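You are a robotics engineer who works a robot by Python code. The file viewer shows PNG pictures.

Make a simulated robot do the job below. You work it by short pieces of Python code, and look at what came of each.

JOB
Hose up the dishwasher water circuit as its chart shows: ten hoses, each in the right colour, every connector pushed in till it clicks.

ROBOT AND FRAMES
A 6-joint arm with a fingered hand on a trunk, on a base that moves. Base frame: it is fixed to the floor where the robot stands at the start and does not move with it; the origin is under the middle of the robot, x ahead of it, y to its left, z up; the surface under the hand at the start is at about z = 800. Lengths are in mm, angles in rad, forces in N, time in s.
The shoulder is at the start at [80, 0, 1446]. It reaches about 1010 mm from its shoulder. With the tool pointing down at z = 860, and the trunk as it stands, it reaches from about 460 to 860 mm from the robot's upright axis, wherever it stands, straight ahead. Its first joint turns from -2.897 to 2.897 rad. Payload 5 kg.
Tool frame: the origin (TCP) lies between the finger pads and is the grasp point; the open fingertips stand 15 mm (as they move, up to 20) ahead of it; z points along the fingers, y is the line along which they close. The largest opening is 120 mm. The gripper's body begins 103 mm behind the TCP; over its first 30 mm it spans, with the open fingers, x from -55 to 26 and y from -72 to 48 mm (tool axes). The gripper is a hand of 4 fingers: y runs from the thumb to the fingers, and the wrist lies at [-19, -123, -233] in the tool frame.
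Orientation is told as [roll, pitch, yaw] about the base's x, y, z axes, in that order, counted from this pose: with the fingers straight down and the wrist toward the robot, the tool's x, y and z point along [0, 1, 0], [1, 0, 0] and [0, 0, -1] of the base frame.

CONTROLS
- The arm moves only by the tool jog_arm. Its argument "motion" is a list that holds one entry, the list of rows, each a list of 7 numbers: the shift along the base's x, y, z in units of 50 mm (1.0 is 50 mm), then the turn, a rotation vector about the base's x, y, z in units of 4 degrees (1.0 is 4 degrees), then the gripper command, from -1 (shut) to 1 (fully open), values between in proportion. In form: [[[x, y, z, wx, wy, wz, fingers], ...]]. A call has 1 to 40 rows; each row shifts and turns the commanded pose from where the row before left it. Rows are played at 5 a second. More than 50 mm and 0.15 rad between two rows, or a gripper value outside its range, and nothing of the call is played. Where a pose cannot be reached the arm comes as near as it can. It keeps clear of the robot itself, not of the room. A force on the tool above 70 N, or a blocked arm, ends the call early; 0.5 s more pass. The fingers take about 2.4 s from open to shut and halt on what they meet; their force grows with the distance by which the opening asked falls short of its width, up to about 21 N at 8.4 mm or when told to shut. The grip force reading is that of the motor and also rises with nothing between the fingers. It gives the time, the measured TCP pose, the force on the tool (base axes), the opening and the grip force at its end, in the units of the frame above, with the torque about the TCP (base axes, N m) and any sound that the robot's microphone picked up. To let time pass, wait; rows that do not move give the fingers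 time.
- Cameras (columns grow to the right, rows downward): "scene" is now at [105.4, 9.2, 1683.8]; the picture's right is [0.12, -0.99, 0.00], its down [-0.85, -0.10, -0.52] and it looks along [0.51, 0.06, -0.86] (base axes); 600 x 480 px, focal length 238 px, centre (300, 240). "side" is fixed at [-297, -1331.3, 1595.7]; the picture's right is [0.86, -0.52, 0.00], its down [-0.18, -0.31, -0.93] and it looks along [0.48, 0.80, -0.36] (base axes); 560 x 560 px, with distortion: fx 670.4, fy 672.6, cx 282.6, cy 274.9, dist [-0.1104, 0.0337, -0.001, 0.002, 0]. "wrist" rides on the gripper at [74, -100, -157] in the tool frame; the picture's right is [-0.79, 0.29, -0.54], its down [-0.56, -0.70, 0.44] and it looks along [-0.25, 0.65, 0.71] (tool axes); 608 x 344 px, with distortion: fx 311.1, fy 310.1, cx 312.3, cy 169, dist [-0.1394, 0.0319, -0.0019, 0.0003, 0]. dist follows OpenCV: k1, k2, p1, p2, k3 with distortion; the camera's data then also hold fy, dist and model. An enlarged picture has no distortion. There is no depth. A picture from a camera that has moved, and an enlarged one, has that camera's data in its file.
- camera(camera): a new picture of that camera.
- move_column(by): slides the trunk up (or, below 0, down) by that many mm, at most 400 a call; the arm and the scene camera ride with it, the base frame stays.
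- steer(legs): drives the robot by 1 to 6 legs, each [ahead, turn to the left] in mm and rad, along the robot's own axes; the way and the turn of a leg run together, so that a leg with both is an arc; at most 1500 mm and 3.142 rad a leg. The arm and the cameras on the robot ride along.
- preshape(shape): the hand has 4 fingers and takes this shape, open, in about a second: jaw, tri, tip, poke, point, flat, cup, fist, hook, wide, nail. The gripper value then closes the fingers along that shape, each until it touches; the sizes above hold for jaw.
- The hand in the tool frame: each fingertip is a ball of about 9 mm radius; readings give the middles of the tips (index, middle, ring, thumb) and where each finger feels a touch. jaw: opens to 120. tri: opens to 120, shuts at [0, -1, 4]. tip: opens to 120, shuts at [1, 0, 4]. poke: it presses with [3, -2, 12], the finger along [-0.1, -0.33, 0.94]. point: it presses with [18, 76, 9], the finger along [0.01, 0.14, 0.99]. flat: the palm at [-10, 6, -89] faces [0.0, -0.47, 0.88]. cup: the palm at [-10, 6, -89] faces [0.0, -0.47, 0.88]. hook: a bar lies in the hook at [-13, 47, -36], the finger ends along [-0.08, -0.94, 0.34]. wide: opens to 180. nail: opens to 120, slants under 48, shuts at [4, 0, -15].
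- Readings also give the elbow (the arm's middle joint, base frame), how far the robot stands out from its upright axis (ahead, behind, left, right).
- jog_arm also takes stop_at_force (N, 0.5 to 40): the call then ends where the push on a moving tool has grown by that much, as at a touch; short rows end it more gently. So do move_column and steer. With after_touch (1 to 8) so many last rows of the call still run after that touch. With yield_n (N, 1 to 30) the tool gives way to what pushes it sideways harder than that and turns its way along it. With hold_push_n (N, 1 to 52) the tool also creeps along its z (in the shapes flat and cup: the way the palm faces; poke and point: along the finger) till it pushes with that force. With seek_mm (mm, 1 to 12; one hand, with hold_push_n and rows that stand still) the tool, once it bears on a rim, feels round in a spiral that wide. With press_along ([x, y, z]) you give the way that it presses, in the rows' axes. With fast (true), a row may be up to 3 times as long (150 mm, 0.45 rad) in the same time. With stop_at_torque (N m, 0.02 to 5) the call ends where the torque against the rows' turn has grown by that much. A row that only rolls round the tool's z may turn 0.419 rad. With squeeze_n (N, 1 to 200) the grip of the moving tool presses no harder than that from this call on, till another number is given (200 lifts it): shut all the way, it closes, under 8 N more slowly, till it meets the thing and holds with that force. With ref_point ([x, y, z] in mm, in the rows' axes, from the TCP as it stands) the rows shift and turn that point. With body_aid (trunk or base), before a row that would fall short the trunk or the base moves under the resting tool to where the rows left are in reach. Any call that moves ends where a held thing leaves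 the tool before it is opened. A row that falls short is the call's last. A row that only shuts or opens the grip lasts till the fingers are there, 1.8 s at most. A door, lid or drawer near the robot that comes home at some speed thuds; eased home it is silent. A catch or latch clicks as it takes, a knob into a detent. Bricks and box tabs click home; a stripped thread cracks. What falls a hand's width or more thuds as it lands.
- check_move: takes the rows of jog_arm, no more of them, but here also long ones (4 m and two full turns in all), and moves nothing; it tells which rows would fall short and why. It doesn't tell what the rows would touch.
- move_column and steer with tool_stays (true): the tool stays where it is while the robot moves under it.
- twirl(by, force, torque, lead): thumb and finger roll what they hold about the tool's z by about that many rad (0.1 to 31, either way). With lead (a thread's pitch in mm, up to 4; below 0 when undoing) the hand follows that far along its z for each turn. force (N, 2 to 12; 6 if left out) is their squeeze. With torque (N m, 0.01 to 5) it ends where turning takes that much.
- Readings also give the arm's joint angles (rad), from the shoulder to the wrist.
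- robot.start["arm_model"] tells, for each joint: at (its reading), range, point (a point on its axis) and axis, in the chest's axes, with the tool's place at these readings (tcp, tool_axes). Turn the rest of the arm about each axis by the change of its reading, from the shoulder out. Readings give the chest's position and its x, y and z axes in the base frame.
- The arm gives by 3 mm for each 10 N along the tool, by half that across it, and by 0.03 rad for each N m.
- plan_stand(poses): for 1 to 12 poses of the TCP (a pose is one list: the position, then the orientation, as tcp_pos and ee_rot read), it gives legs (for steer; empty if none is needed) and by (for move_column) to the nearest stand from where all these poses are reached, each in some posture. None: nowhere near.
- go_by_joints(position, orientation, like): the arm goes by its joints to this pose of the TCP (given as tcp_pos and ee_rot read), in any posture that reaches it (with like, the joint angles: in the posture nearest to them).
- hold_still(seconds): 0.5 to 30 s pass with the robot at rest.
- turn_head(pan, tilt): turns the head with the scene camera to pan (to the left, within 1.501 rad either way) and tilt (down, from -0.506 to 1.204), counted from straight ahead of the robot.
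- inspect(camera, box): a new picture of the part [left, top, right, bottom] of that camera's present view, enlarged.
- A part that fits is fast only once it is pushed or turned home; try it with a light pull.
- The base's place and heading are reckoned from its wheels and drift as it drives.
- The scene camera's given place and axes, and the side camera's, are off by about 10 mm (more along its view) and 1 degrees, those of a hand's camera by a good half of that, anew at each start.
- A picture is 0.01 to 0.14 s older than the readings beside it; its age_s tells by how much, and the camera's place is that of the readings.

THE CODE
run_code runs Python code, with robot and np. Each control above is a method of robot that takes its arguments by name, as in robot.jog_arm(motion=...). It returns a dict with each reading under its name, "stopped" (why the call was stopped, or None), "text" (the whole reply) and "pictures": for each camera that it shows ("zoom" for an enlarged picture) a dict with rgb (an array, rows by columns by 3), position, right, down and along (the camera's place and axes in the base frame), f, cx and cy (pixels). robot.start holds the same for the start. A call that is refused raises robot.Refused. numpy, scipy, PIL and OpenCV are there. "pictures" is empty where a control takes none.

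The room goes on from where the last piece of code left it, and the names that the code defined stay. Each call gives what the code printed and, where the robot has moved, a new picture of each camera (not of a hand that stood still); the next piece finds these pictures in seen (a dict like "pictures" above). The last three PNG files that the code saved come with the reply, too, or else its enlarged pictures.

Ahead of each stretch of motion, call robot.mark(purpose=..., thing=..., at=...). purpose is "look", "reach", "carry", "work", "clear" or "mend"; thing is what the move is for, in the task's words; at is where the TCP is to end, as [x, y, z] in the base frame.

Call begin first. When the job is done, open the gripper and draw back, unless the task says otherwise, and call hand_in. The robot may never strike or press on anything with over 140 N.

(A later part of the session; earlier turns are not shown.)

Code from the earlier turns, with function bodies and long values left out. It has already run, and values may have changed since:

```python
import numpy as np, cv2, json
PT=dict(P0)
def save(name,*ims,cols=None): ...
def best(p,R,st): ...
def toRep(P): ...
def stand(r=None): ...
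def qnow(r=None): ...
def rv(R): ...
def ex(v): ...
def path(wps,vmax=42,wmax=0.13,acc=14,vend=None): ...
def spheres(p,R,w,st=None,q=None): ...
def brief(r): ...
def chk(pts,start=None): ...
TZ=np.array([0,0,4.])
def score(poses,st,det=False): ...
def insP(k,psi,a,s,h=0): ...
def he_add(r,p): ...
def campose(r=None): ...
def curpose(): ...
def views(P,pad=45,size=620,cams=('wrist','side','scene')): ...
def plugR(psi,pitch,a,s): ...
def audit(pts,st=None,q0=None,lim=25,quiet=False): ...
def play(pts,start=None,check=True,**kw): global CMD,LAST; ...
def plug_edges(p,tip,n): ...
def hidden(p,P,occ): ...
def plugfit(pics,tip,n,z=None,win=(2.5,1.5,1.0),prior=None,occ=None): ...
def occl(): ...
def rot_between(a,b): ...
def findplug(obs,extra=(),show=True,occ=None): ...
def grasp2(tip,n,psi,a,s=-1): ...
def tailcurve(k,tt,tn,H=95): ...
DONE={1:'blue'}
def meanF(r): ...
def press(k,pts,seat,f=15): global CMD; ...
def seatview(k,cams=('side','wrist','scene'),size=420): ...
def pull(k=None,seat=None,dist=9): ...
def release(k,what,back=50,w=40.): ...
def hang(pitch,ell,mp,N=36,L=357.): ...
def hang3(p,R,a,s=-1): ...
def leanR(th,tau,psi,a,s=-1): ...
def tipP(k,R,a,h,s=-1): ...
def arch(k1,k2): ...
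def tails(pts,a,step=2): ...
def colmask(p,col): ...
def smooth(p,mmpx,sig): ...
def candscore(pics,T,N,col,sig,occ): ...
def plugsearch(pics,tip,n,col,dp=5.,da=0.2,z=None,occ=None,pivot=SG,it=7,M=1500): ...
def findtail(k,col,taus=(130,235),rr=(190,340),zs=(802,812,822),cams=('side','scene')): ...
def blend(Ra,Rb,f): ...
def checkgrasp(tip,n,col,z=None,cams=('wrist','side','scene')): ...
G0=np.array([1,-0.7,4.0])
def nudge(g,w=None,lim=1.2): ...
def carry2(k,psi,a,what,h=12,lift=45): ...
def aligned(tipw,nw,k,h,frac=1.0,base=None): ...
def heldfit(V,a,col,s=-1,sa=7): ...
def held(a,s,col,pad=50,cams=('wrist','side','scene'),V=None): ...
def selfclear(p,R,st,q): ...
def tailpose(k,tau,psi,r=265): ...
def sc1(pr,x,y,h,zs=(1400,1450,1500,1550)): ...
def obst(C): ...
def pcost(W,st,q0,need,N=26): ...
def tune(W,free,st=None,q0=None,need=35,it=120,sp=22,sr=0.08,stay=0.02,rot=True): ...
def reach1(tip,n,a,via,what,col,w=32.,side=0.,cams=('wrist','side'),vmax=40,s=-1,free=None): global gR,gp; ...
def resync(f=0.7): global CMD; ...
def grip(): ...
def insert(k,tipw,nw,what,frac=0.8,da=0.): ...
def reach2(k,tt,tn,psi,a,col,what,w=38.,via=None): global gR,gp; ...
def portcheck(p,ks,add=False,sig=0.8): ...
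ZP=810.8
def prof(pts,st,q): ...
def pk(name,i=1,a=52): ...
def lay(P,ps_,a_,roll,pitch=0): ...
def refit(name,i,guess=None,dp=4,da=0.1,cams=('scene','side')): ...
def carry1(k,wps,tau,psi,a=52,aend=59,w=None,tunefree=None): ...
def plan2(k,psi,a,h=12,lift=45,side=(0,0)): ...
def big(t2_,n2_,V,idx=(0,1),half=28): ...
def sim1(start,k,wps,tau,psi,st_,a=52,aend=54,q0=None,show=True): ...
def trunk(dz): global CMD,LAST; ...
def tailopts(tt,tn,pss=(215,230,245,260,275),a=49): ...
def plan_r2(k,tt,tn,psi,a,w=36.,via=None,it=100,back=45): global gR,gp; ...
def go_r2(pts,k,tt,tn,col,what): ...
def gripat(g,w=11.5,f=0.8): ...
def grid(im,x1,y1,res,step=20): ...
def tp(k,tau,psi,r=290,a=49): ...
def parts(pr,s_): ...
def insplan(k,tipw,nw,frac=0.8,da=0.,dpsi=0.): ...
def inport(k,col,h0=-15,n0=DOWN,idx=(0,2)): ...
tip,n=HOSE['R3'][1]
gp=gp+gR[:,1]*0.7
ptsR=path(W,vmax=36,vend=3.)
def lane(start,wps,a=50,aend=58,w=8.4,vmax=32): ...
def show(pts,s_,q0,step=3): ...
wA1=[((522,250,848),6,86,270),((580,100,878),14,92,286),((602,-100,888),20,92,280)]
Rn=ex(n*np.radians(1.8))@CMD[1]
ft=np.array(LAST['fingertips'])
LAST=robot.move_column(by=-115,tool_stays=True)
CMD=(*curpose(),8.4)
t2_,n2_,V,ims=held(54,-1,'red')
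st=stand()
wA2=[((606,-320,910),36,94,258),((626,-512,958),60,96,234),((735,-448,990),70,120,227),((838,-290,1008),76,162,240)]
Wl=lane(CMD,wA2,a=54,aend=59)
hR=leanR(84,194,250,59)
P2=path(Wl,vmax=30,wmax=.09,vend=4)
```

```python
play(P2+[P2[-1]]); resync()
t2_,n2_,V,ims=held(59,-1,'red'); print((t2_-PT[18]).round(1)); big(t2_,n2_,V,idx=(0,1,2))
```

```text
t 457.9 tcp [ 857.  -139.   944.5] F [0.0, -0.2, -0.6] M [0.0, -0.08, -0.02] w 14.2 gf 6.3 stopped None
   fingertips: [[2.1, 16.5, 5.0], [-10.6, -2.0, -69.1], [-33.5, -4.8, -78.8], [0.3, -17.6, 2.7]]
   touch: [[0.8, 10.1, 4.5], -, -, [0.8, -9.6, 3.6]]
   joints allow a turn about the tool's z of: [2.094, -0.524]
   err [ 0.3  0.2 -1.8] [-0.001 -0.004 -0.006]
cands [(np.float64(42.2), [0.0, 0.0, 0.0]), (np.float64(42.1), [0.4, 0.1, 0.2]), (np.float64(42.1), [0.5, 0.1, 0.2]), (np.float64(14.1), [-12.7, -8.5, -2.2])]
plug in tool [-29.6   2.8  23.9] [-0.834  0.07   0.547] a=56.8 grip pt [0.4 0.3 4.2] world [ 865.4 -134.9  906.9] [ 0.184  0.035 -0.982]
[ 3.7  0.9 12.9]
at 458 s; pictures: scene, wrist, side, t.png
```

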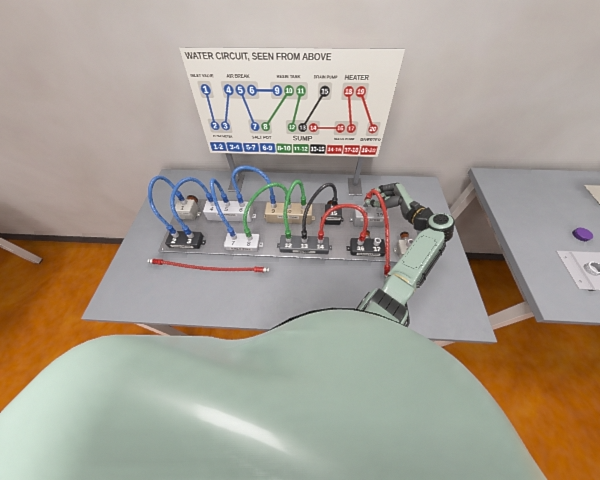

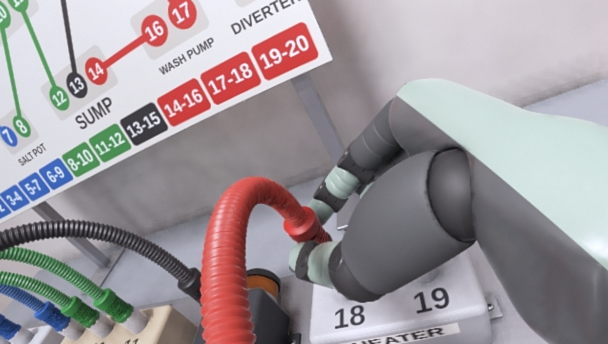

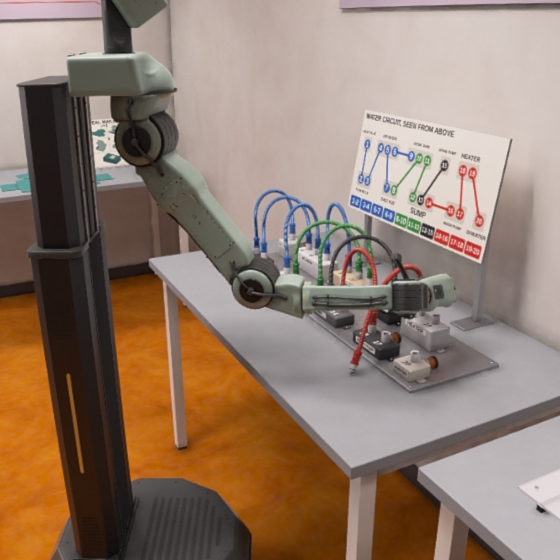

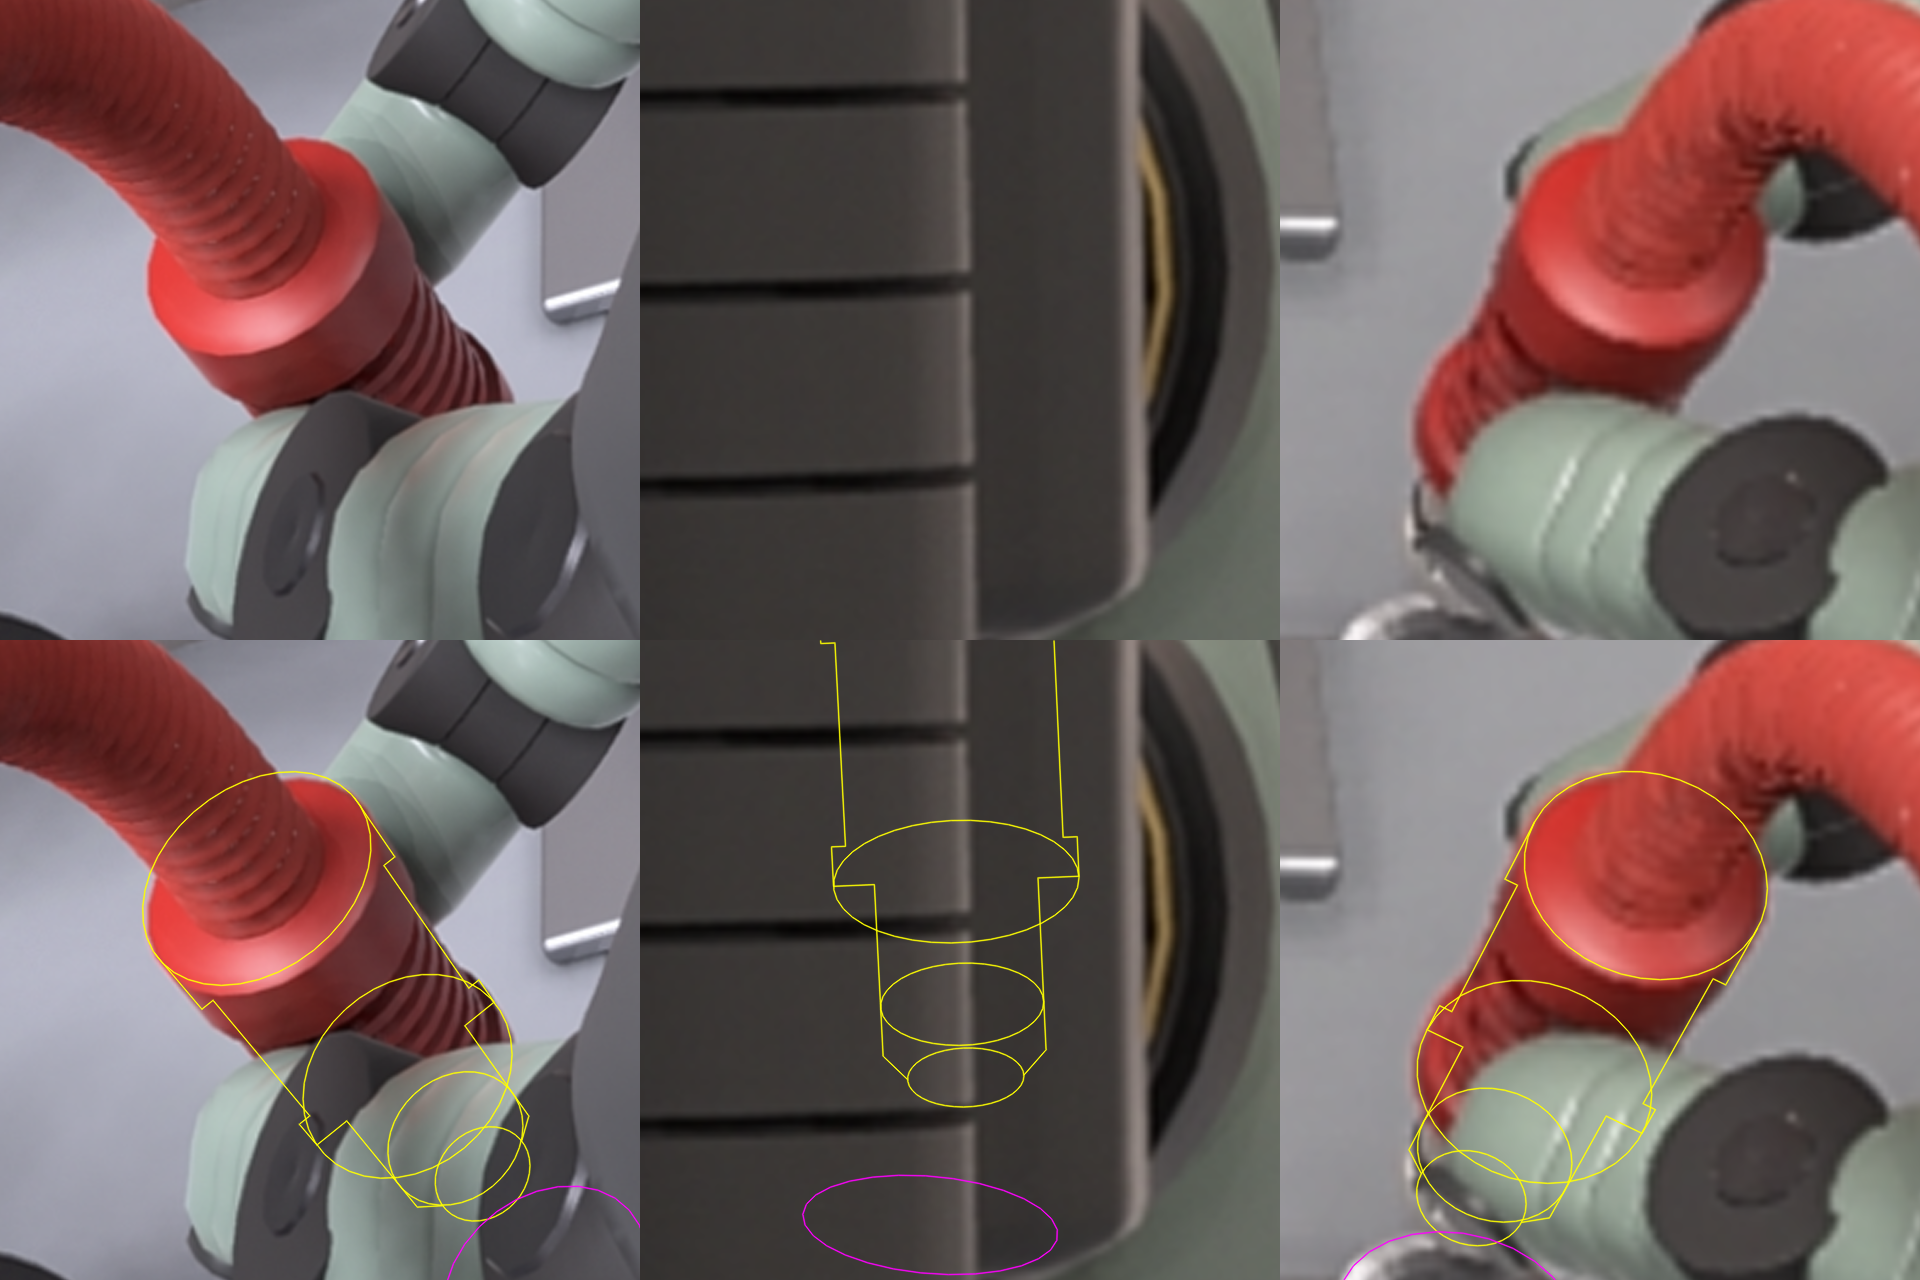

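```python
def nbclear(A,k2,hs=(-9,-14,-20,-24)):
    out=[]
    for h in hs:
        C,r,nm=spheres(*A(h)); d=np.hypot(np.maximum(np.hypot(*(C-PT[k2])[:,:2].T)-11,0),np.maximum(C[:,2]-PT[k2][2],0))-r; out.append(round(float(d.min()),1))
    return out
tipc=t2_+[-0.5,0.3,0]
_,A=insplan(18,tipc,n2_,0.85,3); cl=nbclear(A,19); print(cl)
if cl[2]>1.5:
    ok=insert(18,tipc,n2_,'red hose',frac=0.85,da=3); print(ok)
```

```text
[11.8, 8.5, 3.5, -0.3]
rows 10 min margin 0.67 at 3 max dq 0.05 q end [ 0.18  0.58  1.08  1.   -1.3  -0.09]
{'ports': (-2.2, 'curl', 9)}
t 460.0 tcp [ 857.8 -140.9  925.7] F [0.4, 0.2, 1.9] M [0.0, -0.04, 0.01] w 14.2 gf 6.2 stopped None
   fingertips: [[2.1, 16.5, 5.0], [-10.6, -2.0, -69.1], [-33.5, -4.8, -78.8], [0.3, -17.6, 2.7]]
   touch: [[1.7, 9.5, 5.0], -, -, [0.7, -10.2, 2.7]]
   joints allow a turn about the tool's z of: [1.745, -0.524]
   err [-1.1 -1.2  2.4] [ 0.001 -0.003  0.003]
t 463.1 tcp [ 858.3 -140.2  910.6] F [-2.1, 0.7, 0.4] M [-0.3, 0.1, 0.02] w 13.1 gf 21.1 stopped stopped in row 13: the force on the tool changed by as much as was asked; the commanded pose now lies on the row's line, as far along as the tool got
   fingertips: [[7.3, 14.0, 4.4], [-10.6, -2.0, -69.1], [-33.5, -4.8, -78.8], [1.2, -16.9, 2.9]]
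   touch: [[7.0, 9.6, 4.6], -, [-47.0, 22.3, -39.4], [2.3, -10.3, 4.8]]
   joints allow a turn about the tool's z of: [1.745, -0.524]
   heard: snap
   stopped in row 13: the force on the tool changed by as much as was asked; the commanded pose now lies on the row's line, as far along as the tool got
t 464.5 tcp [ 859.7 -139.4  911. ] F [1.8, 0.1, 0.7] M [-0.01, -0.08, -0.02] w 12.2 gf 20.7 stopped stopped in row 4: the force on the tool changed by as much as was asked; the commanded pose now lies on the row's line, as far along as the tool got
   fingertips: [[2.4, 14.9, 5.4], [-10.6, -2.0, -69.1], [-33.5, -4.8, -78.8], [0.3, -15.7, 3.4]]
   touch: [[2.9, 9.9, 4.1], -, -, [0.9, -9.6, 3.8]]
   joints allow a turn about the tool's z of: [1.745, -0.524]
   stopped in row 4: the force on the tool changed by as much as was asked; the commanded pose now lies on the row's line, as far along as the tool got
pull holds rise 0.7
True
at 465 s; pictures: scene, wrist, side
```

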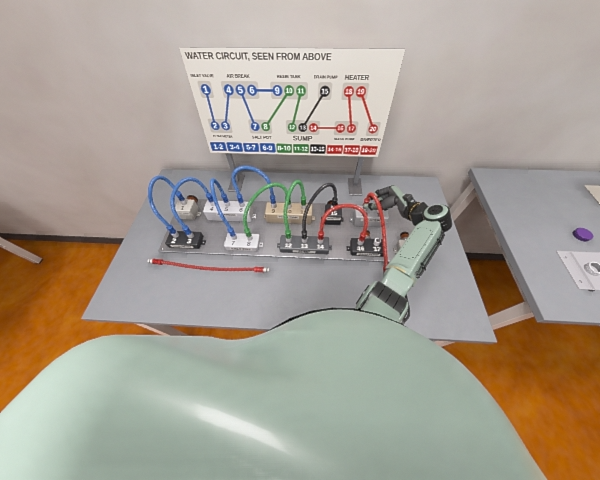

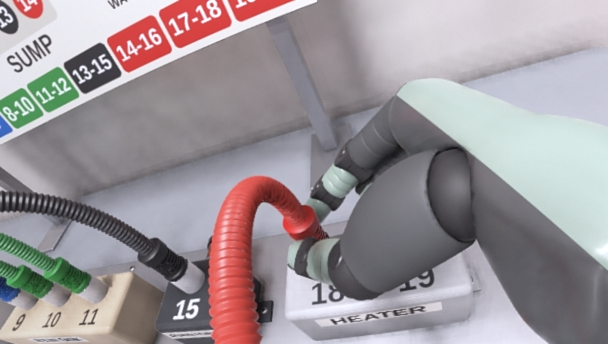

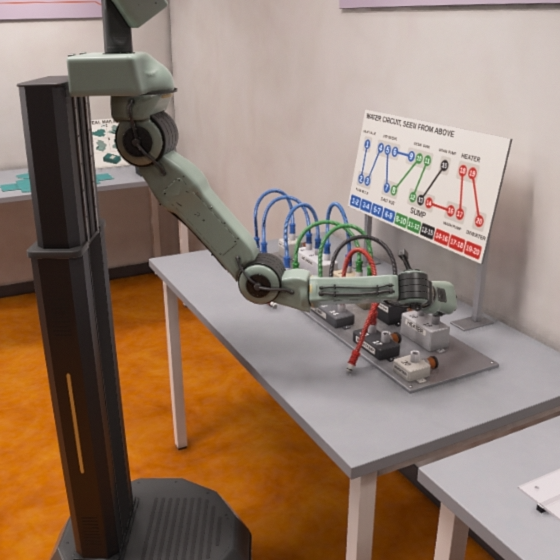

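```python
import inspect as _i
print(LAST['text'])
ims=seatview(18); save(ims) if False else None
```

```text
time_s: 464.5
tcp_pos: [850.1, -142.7, 911.0]
ee_rot: [0.948, 0.046, -0.361]
ft_force: [1.8, 0.1, 0.7]
moment: [-0.01, -0.08, -0.02]
gripper_width: 12.2
grip_force: 20.7
shape: tip
fingertips: [[2.4, 14.9, 5.4], [-10.6, -2.0, -69.1], [-33.5, -4.8, -78.8], [0.3, -15.7, 3.4]]
touch: [[2.9, 9.9, 4.1], -, -, [0.9, -9.6, 3.8]]
joint angles: [0.18, 0.586, 0.0, 1.091, 0.995, -1.307, -0.084]
elbow: [412.9, -64.8, 1039.6]
joints allow a turn about the tool's z of: [1.745, -0.524]
trunk travel left (down, up): [-635.0, 205.0]
robot x, y, heading: [148.9, 148.1, -0.536]
stands out: [820.0, 296.0, 338.0, 338.0]
chest position: [149.8, 146.8, 1357.8]
chest axes: [[0.8583, -0.5132, -0.0003], [0.5132, 0.8583, -0.0002], [0.0004, 0.0, 1.0]]
head pan, tilt: [0.497, 1.0]
stopped in row 4: the force on the tool changed by as much as was asked; the commanded pose now lies on the row's line, as far along as the tool got
(name, *ims, cols=None)
at 465 s; pictures: 1840_zoom.png, 1841_zoom.png, 1843_zoom.png
```

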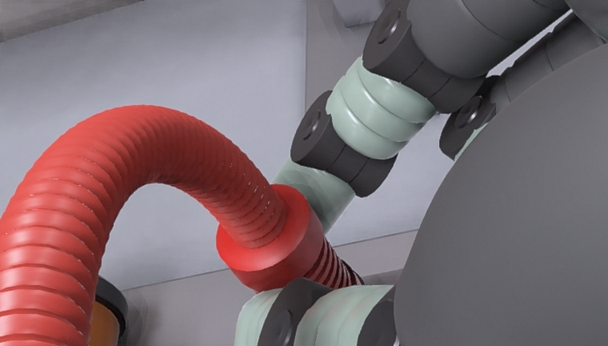

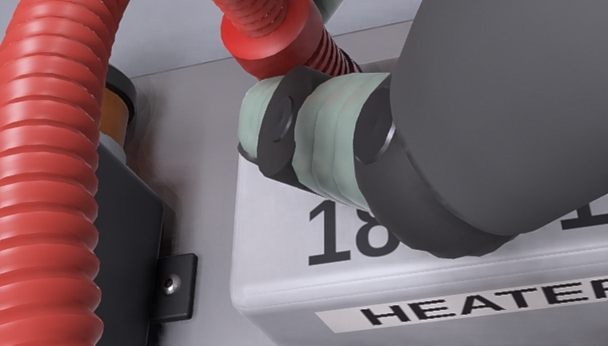

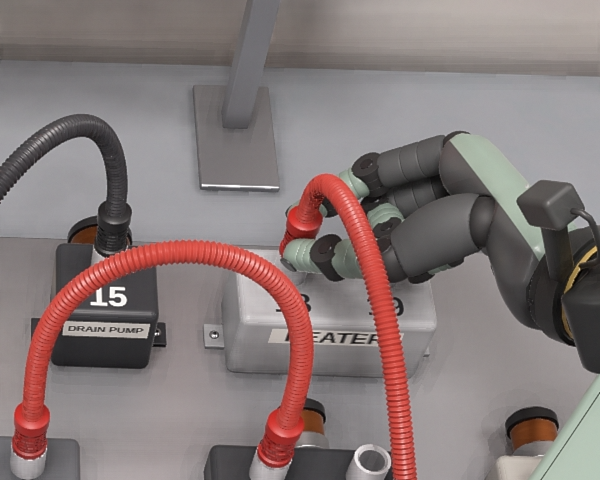

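```python
robot.mark(purpose='work',thing='red hose connector in port 18: light pull',at=toRep(CMD[0]+[0,0,3]).round().tolist())
ok=pull(18,dist=6)
print(LAST['text'])
```

```text
t 466.1 tcp [ 861.1 -140.1  914.1] F [5.5, 0.4, 1.5] M [-0.05, -0.24, 0.01] w 12.0 gf 20.7 stopped stopped in row 2: the force on the tool changed by as much as was asked; the commanded pose now lies on the row's line, as far along as the tool got
   fingertips: [[2.4, 14.9, 5.4], [-10.6, -2.0, -69.1], [-33.5, -4.8, -78.8], [3.0, -17.6, 3.0]]
   touch: [[2.3, 8.4, 4.3], -, -, [2.9, -10.5, 2.3]]
   joints allow a turn about the tool's z of: [1.745, -0.524]
   stopped in row 2: the force on the tool changed by as much as was asked; the commanded pose now lies on the row's line, as far along as the tool got
pull holds rise 4.1
time_s: 466.1
tcp_pos: [851.5, -143.4, 914.1]
ee_rot: [0.945, 0.042, -0.359]
ft_force: [5.5, 0.4, 1.5]
moment: [-0.05, -0.24, 0.01]
gripper_width: 12.0
grip_force: 20.7
shape: tip
fingertips: [[2.4, 14.9, 5.4], [-10.6, -2.0, -69.1], [-33.5, -4.8, -78.8], [3.0, -17.6, 3.0]]
touch: [[2.3, 8.4, 4.3], -, -, [2.9, -10.5, 2.3]]
joint angles: [0.18, 0.588, 0.0, 1.089, 0.998, -1.306, -0.089]
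elbow: [412.8, -62.5, 1040.2]
joints allow a turn about the tool's z of: [1.745, -0.524]
trunk travel left (down, up): [-635.0, 205.0]
robot x, y, heading: [148.9, 148.1, -0.536]
stands out: [821.0, 296.0, 338.0, 338.0]
chest position: [149.4, 146.6, 1359.2]
chest axes: [[0.8583, -0.5132, -0.0003], [0.5132, 0.8583, 0.0004], [0.0, -0.0005, 1.0]]
head pan, tilt: [0.497, 1.0]
stopped in row 2: the force on the tool changed by as much as was asked; the commanded pose now lies on the row's line, as far along as the tool got
at 466 s; pictures: scene, wrist, side
```

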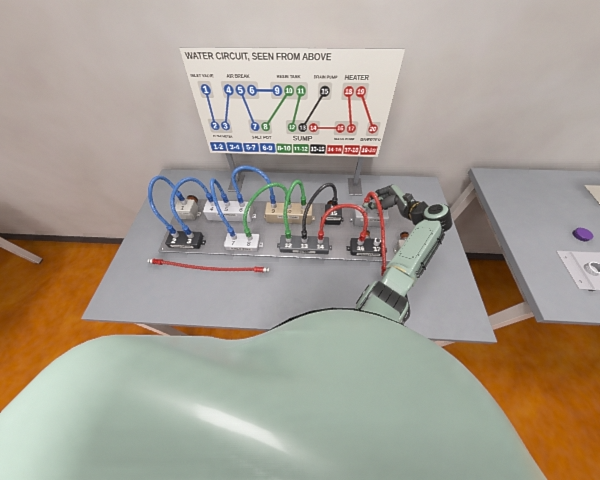

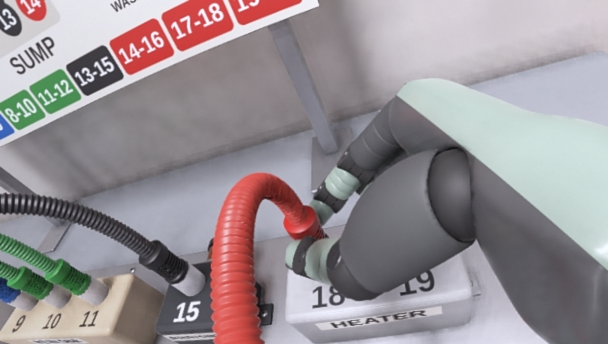

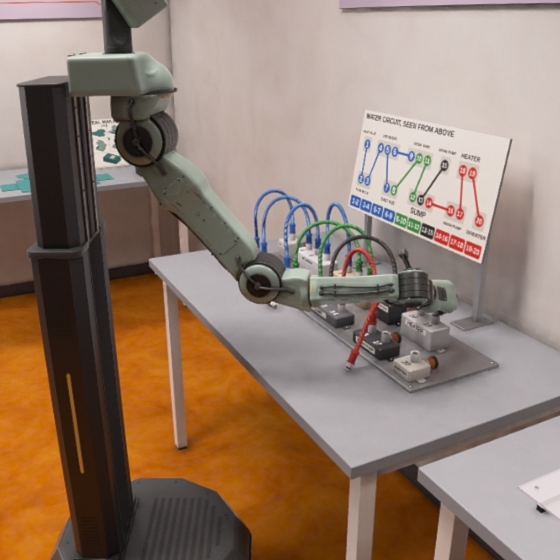

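```python
DONE[18]='red'; release(18,'red hose'); resync()
ims=seatview(18)
tt,tn,V,ims2=findtail(18,'red',taus=(180,215))
save('a.png',*ims); save('b.png',*ims2)
st=stand(); SG=37; A2_=48; tailopts(tt,tn,(205,215,230,245))
```

```text
t 468.8 tcp [ 861.5 -140.3  915.1] F [0.4, 0.1, -0.3] M [0.02, 0.0, 0.0] w 39.9 gf 0.0 stopped None
   mean force: [-0.16, -0.12, -0.59]
   fingertips: [[1.2, 28.8, 5.1], [-10.5, -4.1, -57.2], [-32.8, -8.3, -66.2], [0.9, -30.3, 2.6]]
   joints allow a turn about the tool's z of: [1.745, -0.524]
   err [ 0.8 -0.6  1.1] [-0.002 -0.008  0.001]
scores [61, 42, 33] tip [ 594.8 -176.   802.9] az 192 pitch 58 tau 189 r 270
205 0.49 {'table': (22, 'index'), 'board': (34, 'index')}
215 0.47 {'table': (19, 'index'), 'board': (30, 'index')}
230 0.32 {'table': (16, 'index'), 'board': (25, 'index'), 'blk16': (27, 'index'), 'blk20': (30, 'index')}
245 0.18 {'table': (14, 'index'), 'board': (21, 'index'), 'blk16': (17, 'index'), 'blk20': (23, 'curl')}
at 469 s; pictures: scene, wrist, side, a.png, b.png
```

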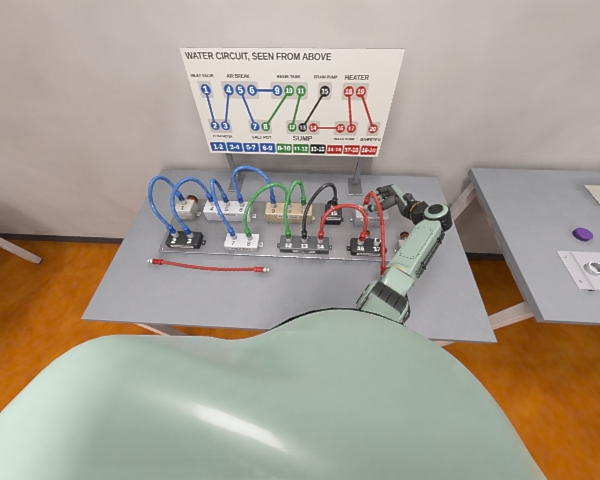

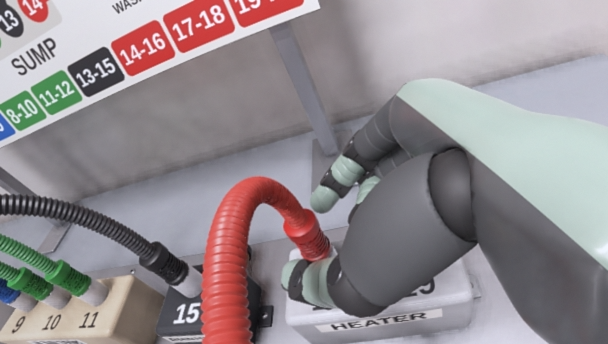

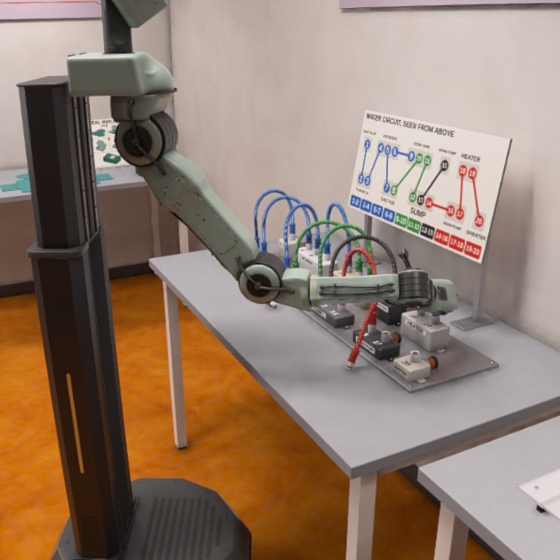

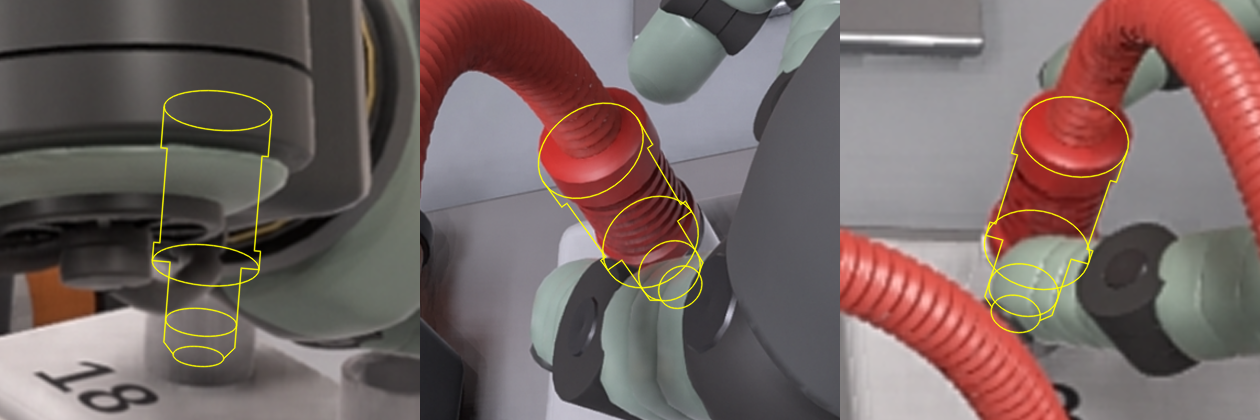

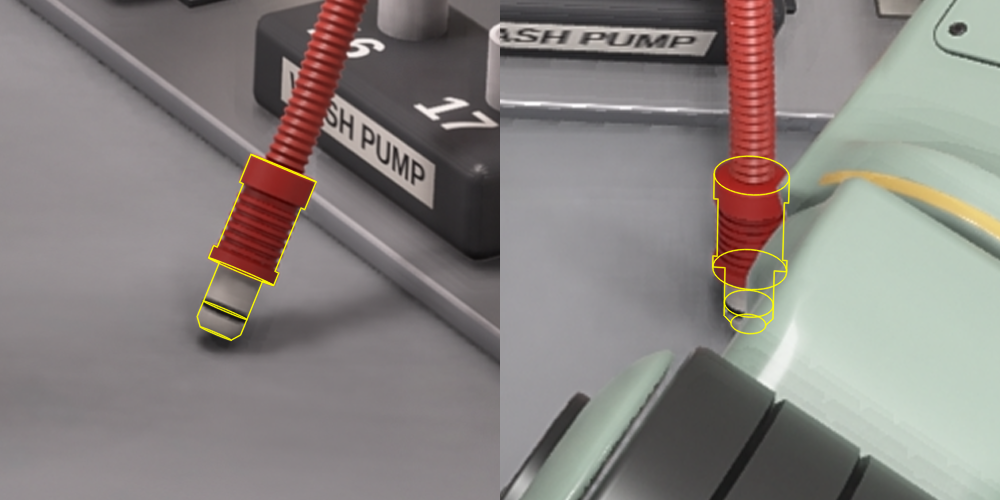

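```python
pts=plan_r2(18,tt,tn,222,A2_)
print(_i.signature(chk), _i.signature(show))
chk(pts)
for ps_ in (215,225,235,245,255):
    p_,R_=insP(17,ps_,A2_,-1,h=0); q=best(p_,R_,st)[1]
    if q is None: print(ps_,'no'); continue
    C,r,nm=spheres(p_,R_,12,st,q); o=obst(C)
    print(ps_,round(score([(p_,R_)],st),2),{k:(round(float((d-r).min())),nm[(d-r).argmin()]) for k,d in o.items() if (d-r).min()<30})
```

```text
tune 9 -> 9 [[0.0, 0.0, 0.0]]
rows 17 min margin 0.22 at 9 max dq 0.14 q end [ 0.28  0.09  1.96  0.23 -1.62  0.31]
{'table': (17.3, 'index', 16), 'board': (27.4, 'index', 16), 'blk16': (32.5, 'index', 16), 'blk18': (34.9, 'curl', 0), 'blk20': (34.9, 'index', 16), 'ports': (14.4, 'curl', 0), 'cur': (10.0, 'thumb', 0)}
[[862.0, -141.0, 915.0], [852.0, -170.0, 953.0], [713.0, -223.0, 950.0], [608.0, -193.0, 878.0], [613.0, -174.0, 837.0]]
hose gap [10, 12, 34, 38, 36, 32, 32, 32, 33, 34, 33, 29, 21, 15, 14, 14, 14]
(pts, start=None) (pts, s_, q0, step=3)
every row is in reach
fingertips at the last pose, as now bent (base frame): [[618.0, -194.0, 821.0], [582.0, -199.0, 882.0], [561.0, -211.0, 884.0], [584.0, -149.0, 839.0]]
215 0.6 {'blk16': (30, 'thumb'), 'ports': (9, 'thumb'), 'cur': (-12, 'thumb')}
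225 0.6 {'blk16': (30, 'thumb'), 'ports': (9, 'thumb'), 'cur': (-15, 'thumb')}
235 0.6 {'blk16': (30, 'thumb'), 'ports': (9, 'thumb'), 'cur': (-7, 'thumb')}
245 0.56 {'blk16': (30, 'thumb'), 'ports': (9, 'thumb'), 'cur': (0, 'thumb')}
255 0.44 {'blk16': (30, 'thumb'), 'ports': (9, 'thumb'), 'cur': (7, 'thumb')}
at 469 s; pictures: scene, wrist, side
```

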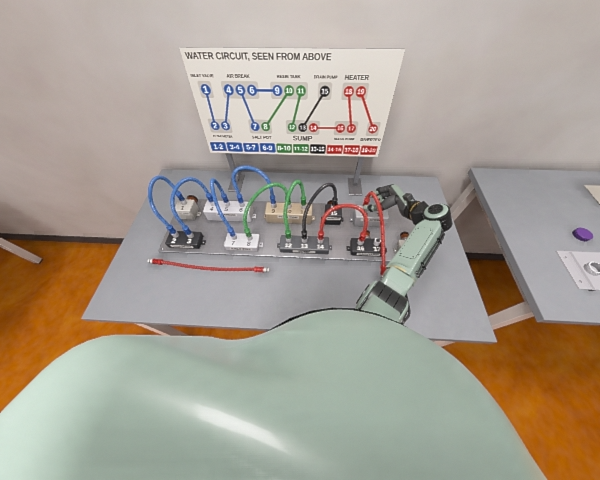

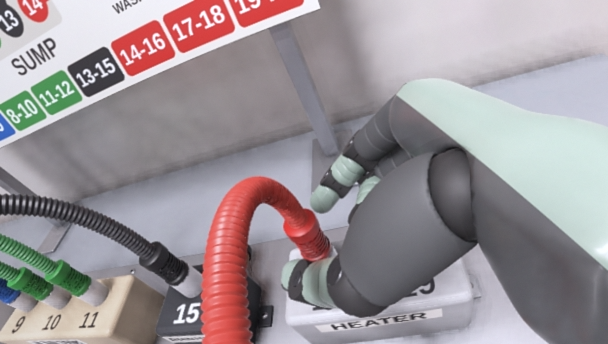

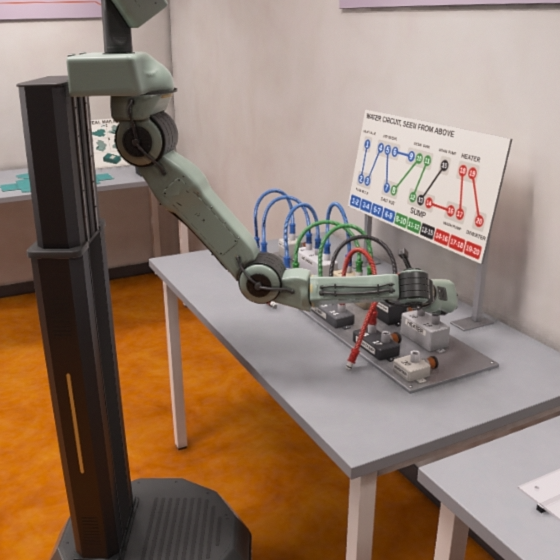

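```python
WG=11.5
t_,n_,g=go_r2(pts,18,tt,tn,'red','red hose')
```

```text
t 472.5 tcp [ 609.7 -175.1  833.2] F [0.3, -0.3, -0.1] M [-0.01, -0.03, 0.01] w 36.4 gf 0.0 stopped None
   fingertips: [[-0.7, 26.5, 4.5], [-10.0, -3.7, -56.6], [-32.8, -8.3, -66.2], [0.4, -28.0, 3.2]]
   joints allow a turn about the tool's z of: [0.873, -1.745]
   err [-3.2 -0.6 -3.6] [ 0.012 -0.003 -0.009]
moved [-0.7 -0.6  0.3] [-0.03 -0.    0.02] grip point in tool [4.8 0.4 1.5]
at 472 s; pictures: scene, wrist, side, t.png
```

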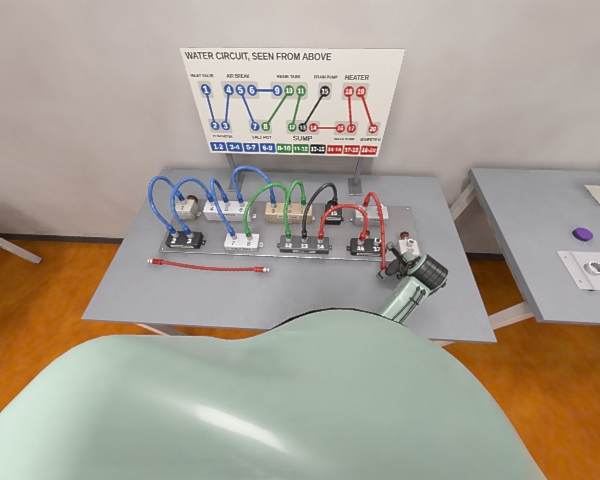

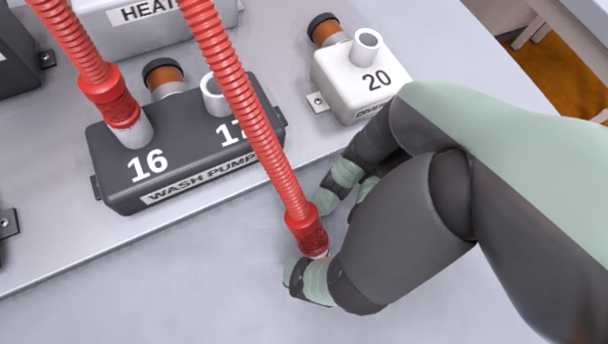

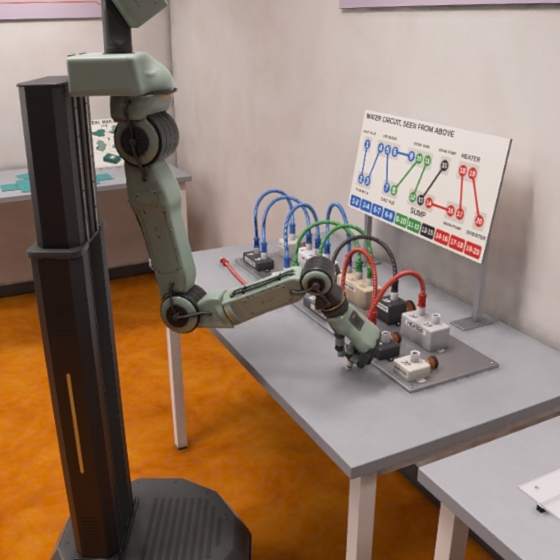

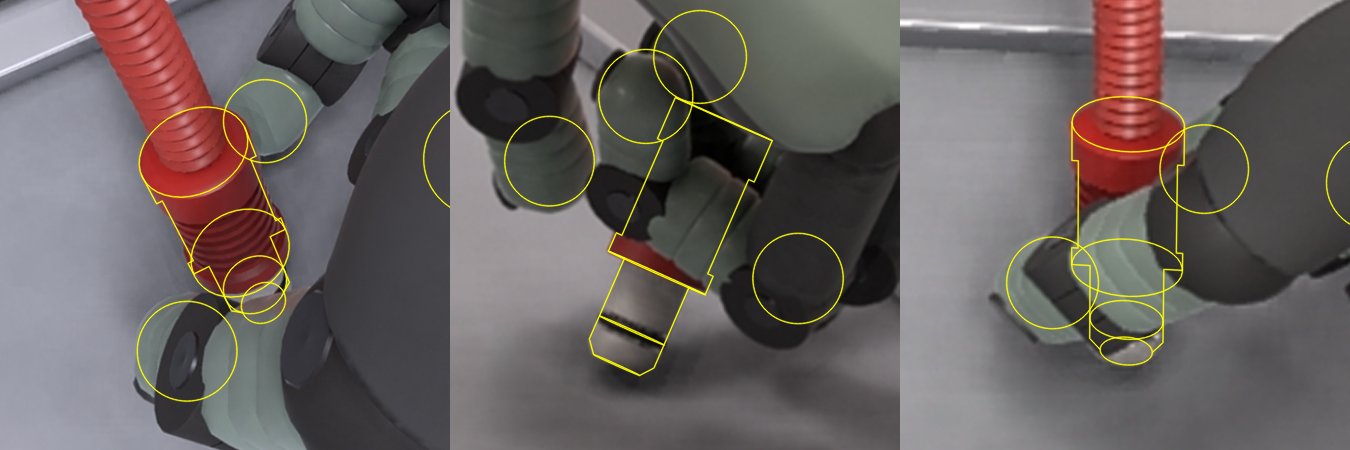

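```python
print(G0,TZ,g)
gripat(g,f=.7)
WG=8.4 if LAST['grip_force']<7 else 11.5
print(WG)
t2_,n2_,V,ims=held(A2_,-1,'red'); save('a.png',*ims)
pts=plan2(17,235,A2_,lift=55); chk(pts)
```

```text
[ 1.  -0.7  4. ] [0. 0. 4.] [4.82453209 0.39381014 1.48862333]
t 473.3 tcp [ 612.9 -174.2  835.5] F [0.5, 0.0, 0.1] M [0.01, 0.01, 0.01] w 15.4 gf 9.2 stopped None
   fingertips: [[1.1, 16.7, 5.7], [-10.0, -3.7, -56.6], [-32.8, -8.3, -66.2], [0.2, -18.8, 4.9]]
   touch: [[1.8, 9.2, 4.5], -, -, [0.3, -10.1, 3.7]]
   joints allow a turn about the tool's z of: [0.873, -1.745]
   err [-0.7  0.8 -1.1] [ 0.006 -0.003 -0.005]
shear [ 0.9 35.5  0.8]
11.5
cands [(np.float64(50.0), [0.0, 0.0, 0.0]), (np.float64(50.0), [0.0, 0.0, -0.0]), (np.float64(47.1), [2.3, 2.7, -1.4]), (np.float64(33.9), [-0.2, -0.7, -0.3])]
plug in tool [-27.   -0.2  26.7] [-0.766 -0.007  0.642] a=50.0 grip pt [1.3 0.1 2.9] world [ 594.1 -176.5  803. ] [-0.542 -0.115 -0.833]
rows 12 min margin 0.32 at 2 max dq 0.09 q end [ 0.36  0.21  1.75  0.85 -1.39  0.12]
{'table': (27.1, 'index', 0)}
every row is in reach
fingertips at the last pose, as now bent (base frame): [[723.0, -174.0, 913.0], [675.0, -206.0, 946.0], [658.0, -221.0, 936.0], [693.0, -155.0, 914.0]]
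at 473 s; pictures: scene, wrist, side, a.png
```

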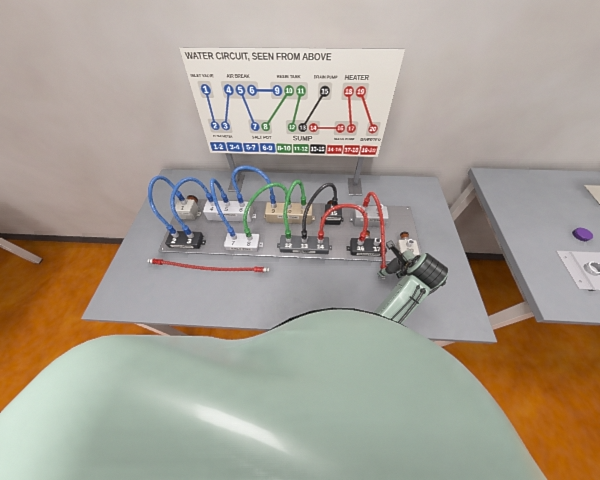

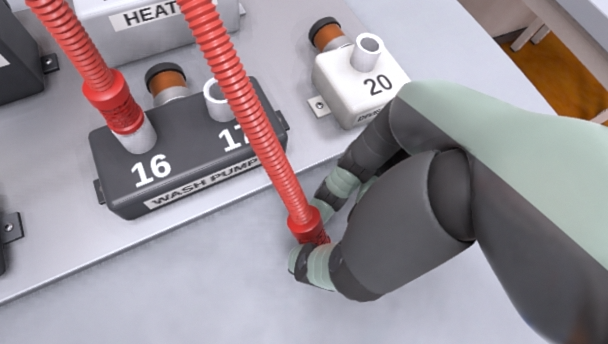

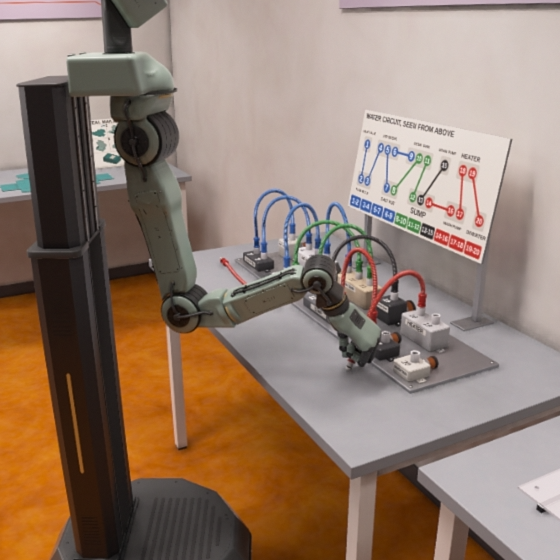

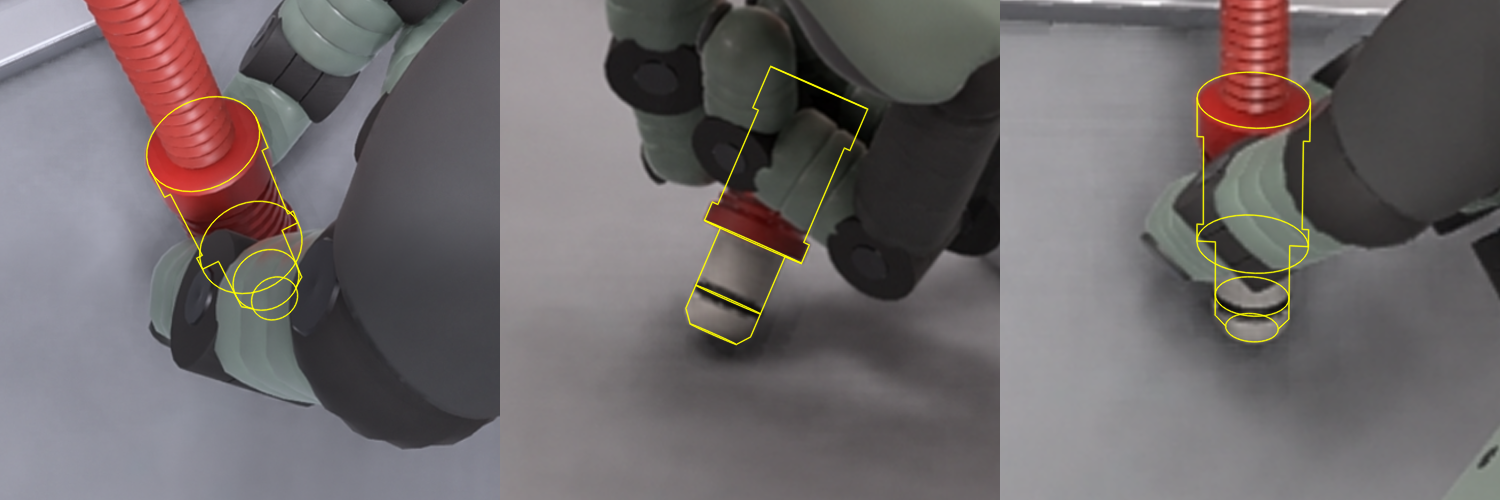

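```python
carry2(17,235,A2_+1,'red hose',lift=55)
t2_,n2_,V,ims=held(A2_,-1,'red'); print('to port',(t2_-PT[17]).round(1))
save('a.png',*ims)
```

```text
rows 12 min margin 0.32 at 2 max dq 0.09 q end [ 0.37  0.21  1.74  0.86 -1.38  0.11]
{'table': (27.2, 'index', 0)}
t 476.2 tcp [ 716.4 -165.8  915.8] F [-0.3, 0.1, -0.2] M [0.0, 0.02, 0.0] w 16.1 gf 12.1 stopped None
   fingertips: [[1.8, 15.2, 4.6], [-11.4, -2.3, -68.8], [-33.3, -4.9, -77.2], [0.0, -17.2, 2.9]]
   touch: [[1.0, 9.0, 3.7], -, -, [1.0, -10.6, 4.3]]
   joints allow a turn about the tool's z of: [1.222, -1.745]
   err [ 0.2  1.2 -1.6] [-0.    -0.001 -0.003]
cands [(np.float64(44.2), [0.0, 0.0, 0.0]), (np.float64(44.2), [-0.1, 0.0, 0.1]), (np.float64(39.7), [-3.4, 2.2, 0.6]), (np.float64(15.1), [-4.5, -3.4, -4.6])]
plug in tool [-25.8   1.4  26.3] [-0.748  0.02   0.664] a=48.4 grip pt [1.9 0.6 1.7] world [ 720.2 -164.5  879.2] [ 0.023 -0.003 -1.   ]
to port [ 1.3  0.3 13.3]
at 476 s; pictures: scene, wrist, side, a.png
```

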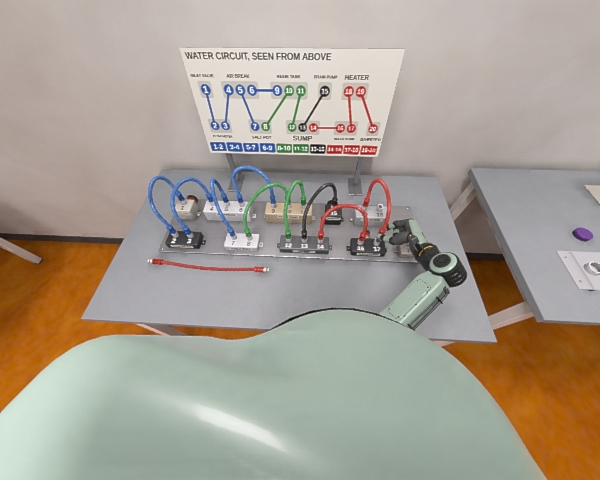

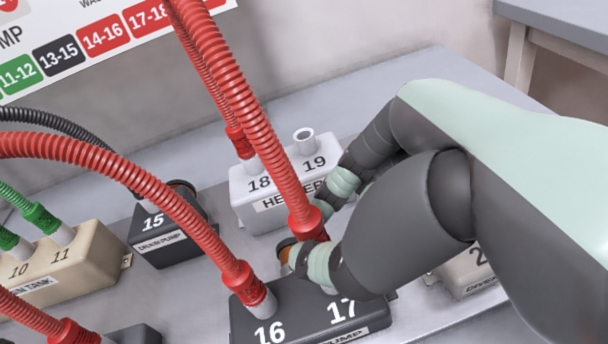

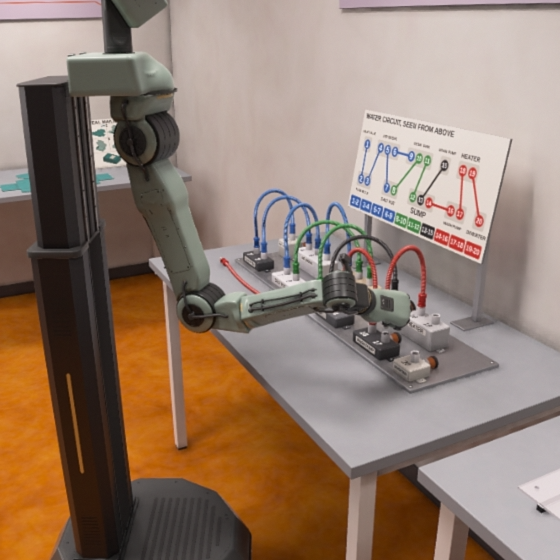

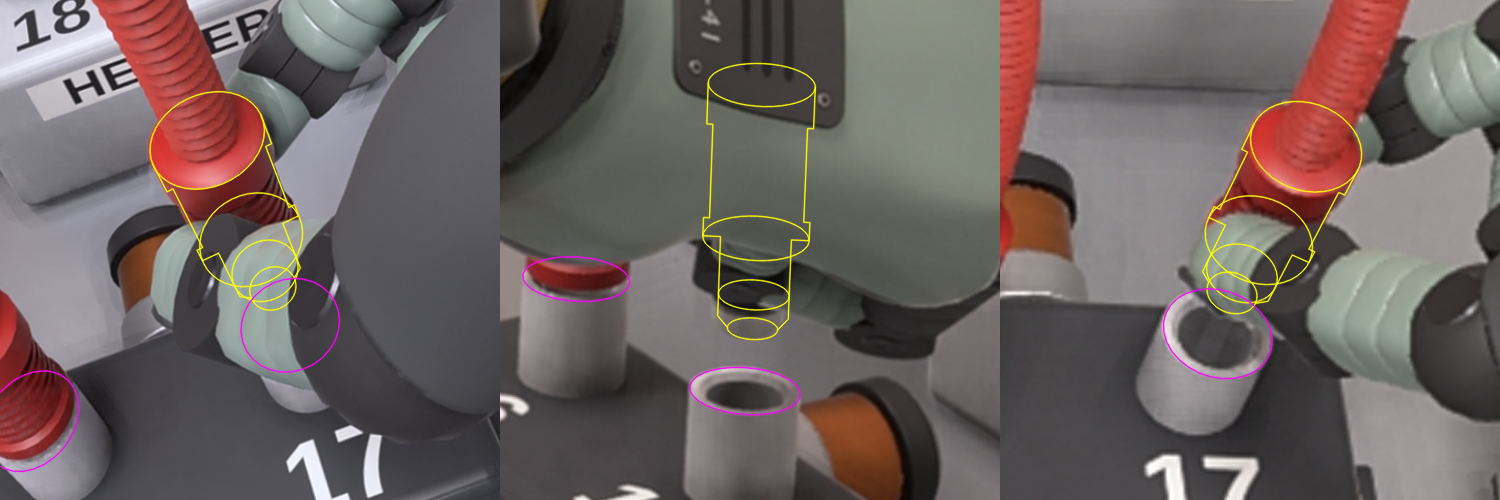

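```python
ok=insert(17,t2_,n2_,'red hose',frac=.8,da=0)
print(ok)
```

```text
rows 8 min margin 0.62 at 1 max dq 0.04 q end [ 0.36  0.19  1.66  0.86 -1.32  0.04]
{'ports': (1.4, 'index', 7)}
t 478.1 tcp [ 716.4 -167.4  895.9] F [0.3, -0.3, 2.0] M [0.06, -0.04, 0.01] w 16.2 gf 13.0 stopped None
   fingertips: [[1.8, 15.2, 4.6], [-11.4, -2.3, -68.8], [-33.3, -4.9, -77.2], [0.7, -16.9, 2.8]]
   touch: [[1.0, 9.3, 3.9], -, -, [0.4, -9.5, 3.0]]
   joints allow a turn about the tool's z of: [1.396, -1.745]
   err [ 0.1 -0.7  1.7] [-0.002 -0.002 -0.001]
t 481.3 tcp [ 716.6 -167.3  882. ] F [0.1, 0.4, 2.9] M [-0.03, 0.01, -0.03] w 14.6 gf 20.3 stopped stopped in row 13: the force on the tool changed by as much as was asked; the commanded pose now lies on the row's line, as far along as the tool got
   fingertips: [[1.8, 15.2, 4.6], [-11.4, -2.3, -68.8], [-33.3, -4.9, -77.2], [0.7, -16.9, 2.8]]
   touch: [[1.4, 8.4, 4.6], -, -, [2.0, -9.8, 3.7]]
   joints allow a turn about the tool's z of: [1.396, -1.745]
   heard: snap
   stopped in row 13: the force on the tool changed by as much as was asked; the commanded pose now lies on the row's line, as far along as the tool got
t 482.9 tcp [ 715.6 -167.1  882.9] F [1.1, 0.1, -4.1] M [-0.03, 0.0, -0.01] w 14.6 gf 20.3 stopped stopped in row 5: the force on the tool changed by as much as was asked; the commanded pose now lies on the row's line, as far along as the tool got
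   fingertips: [[1.8, 15.2, 4.6], [-11.4, -2.3, -68.8], [-33.3, -4.9, -77.2], [-0.2, -16.9, 2.6]]
   touch: [[1.0, 9.2, 4.4], -, -, [0.6, -9.8, 3.5]]
   joints allow a turn about the tool's z of: [1.396, -1.745]
   stopped in row 5: the force on the tool changed by as much as was asked; the commanded pose now lies on the row's line, as far along as the tool got
pull holds rise 1.4
True
at 483 s; pictures: scene, wrist, side
```

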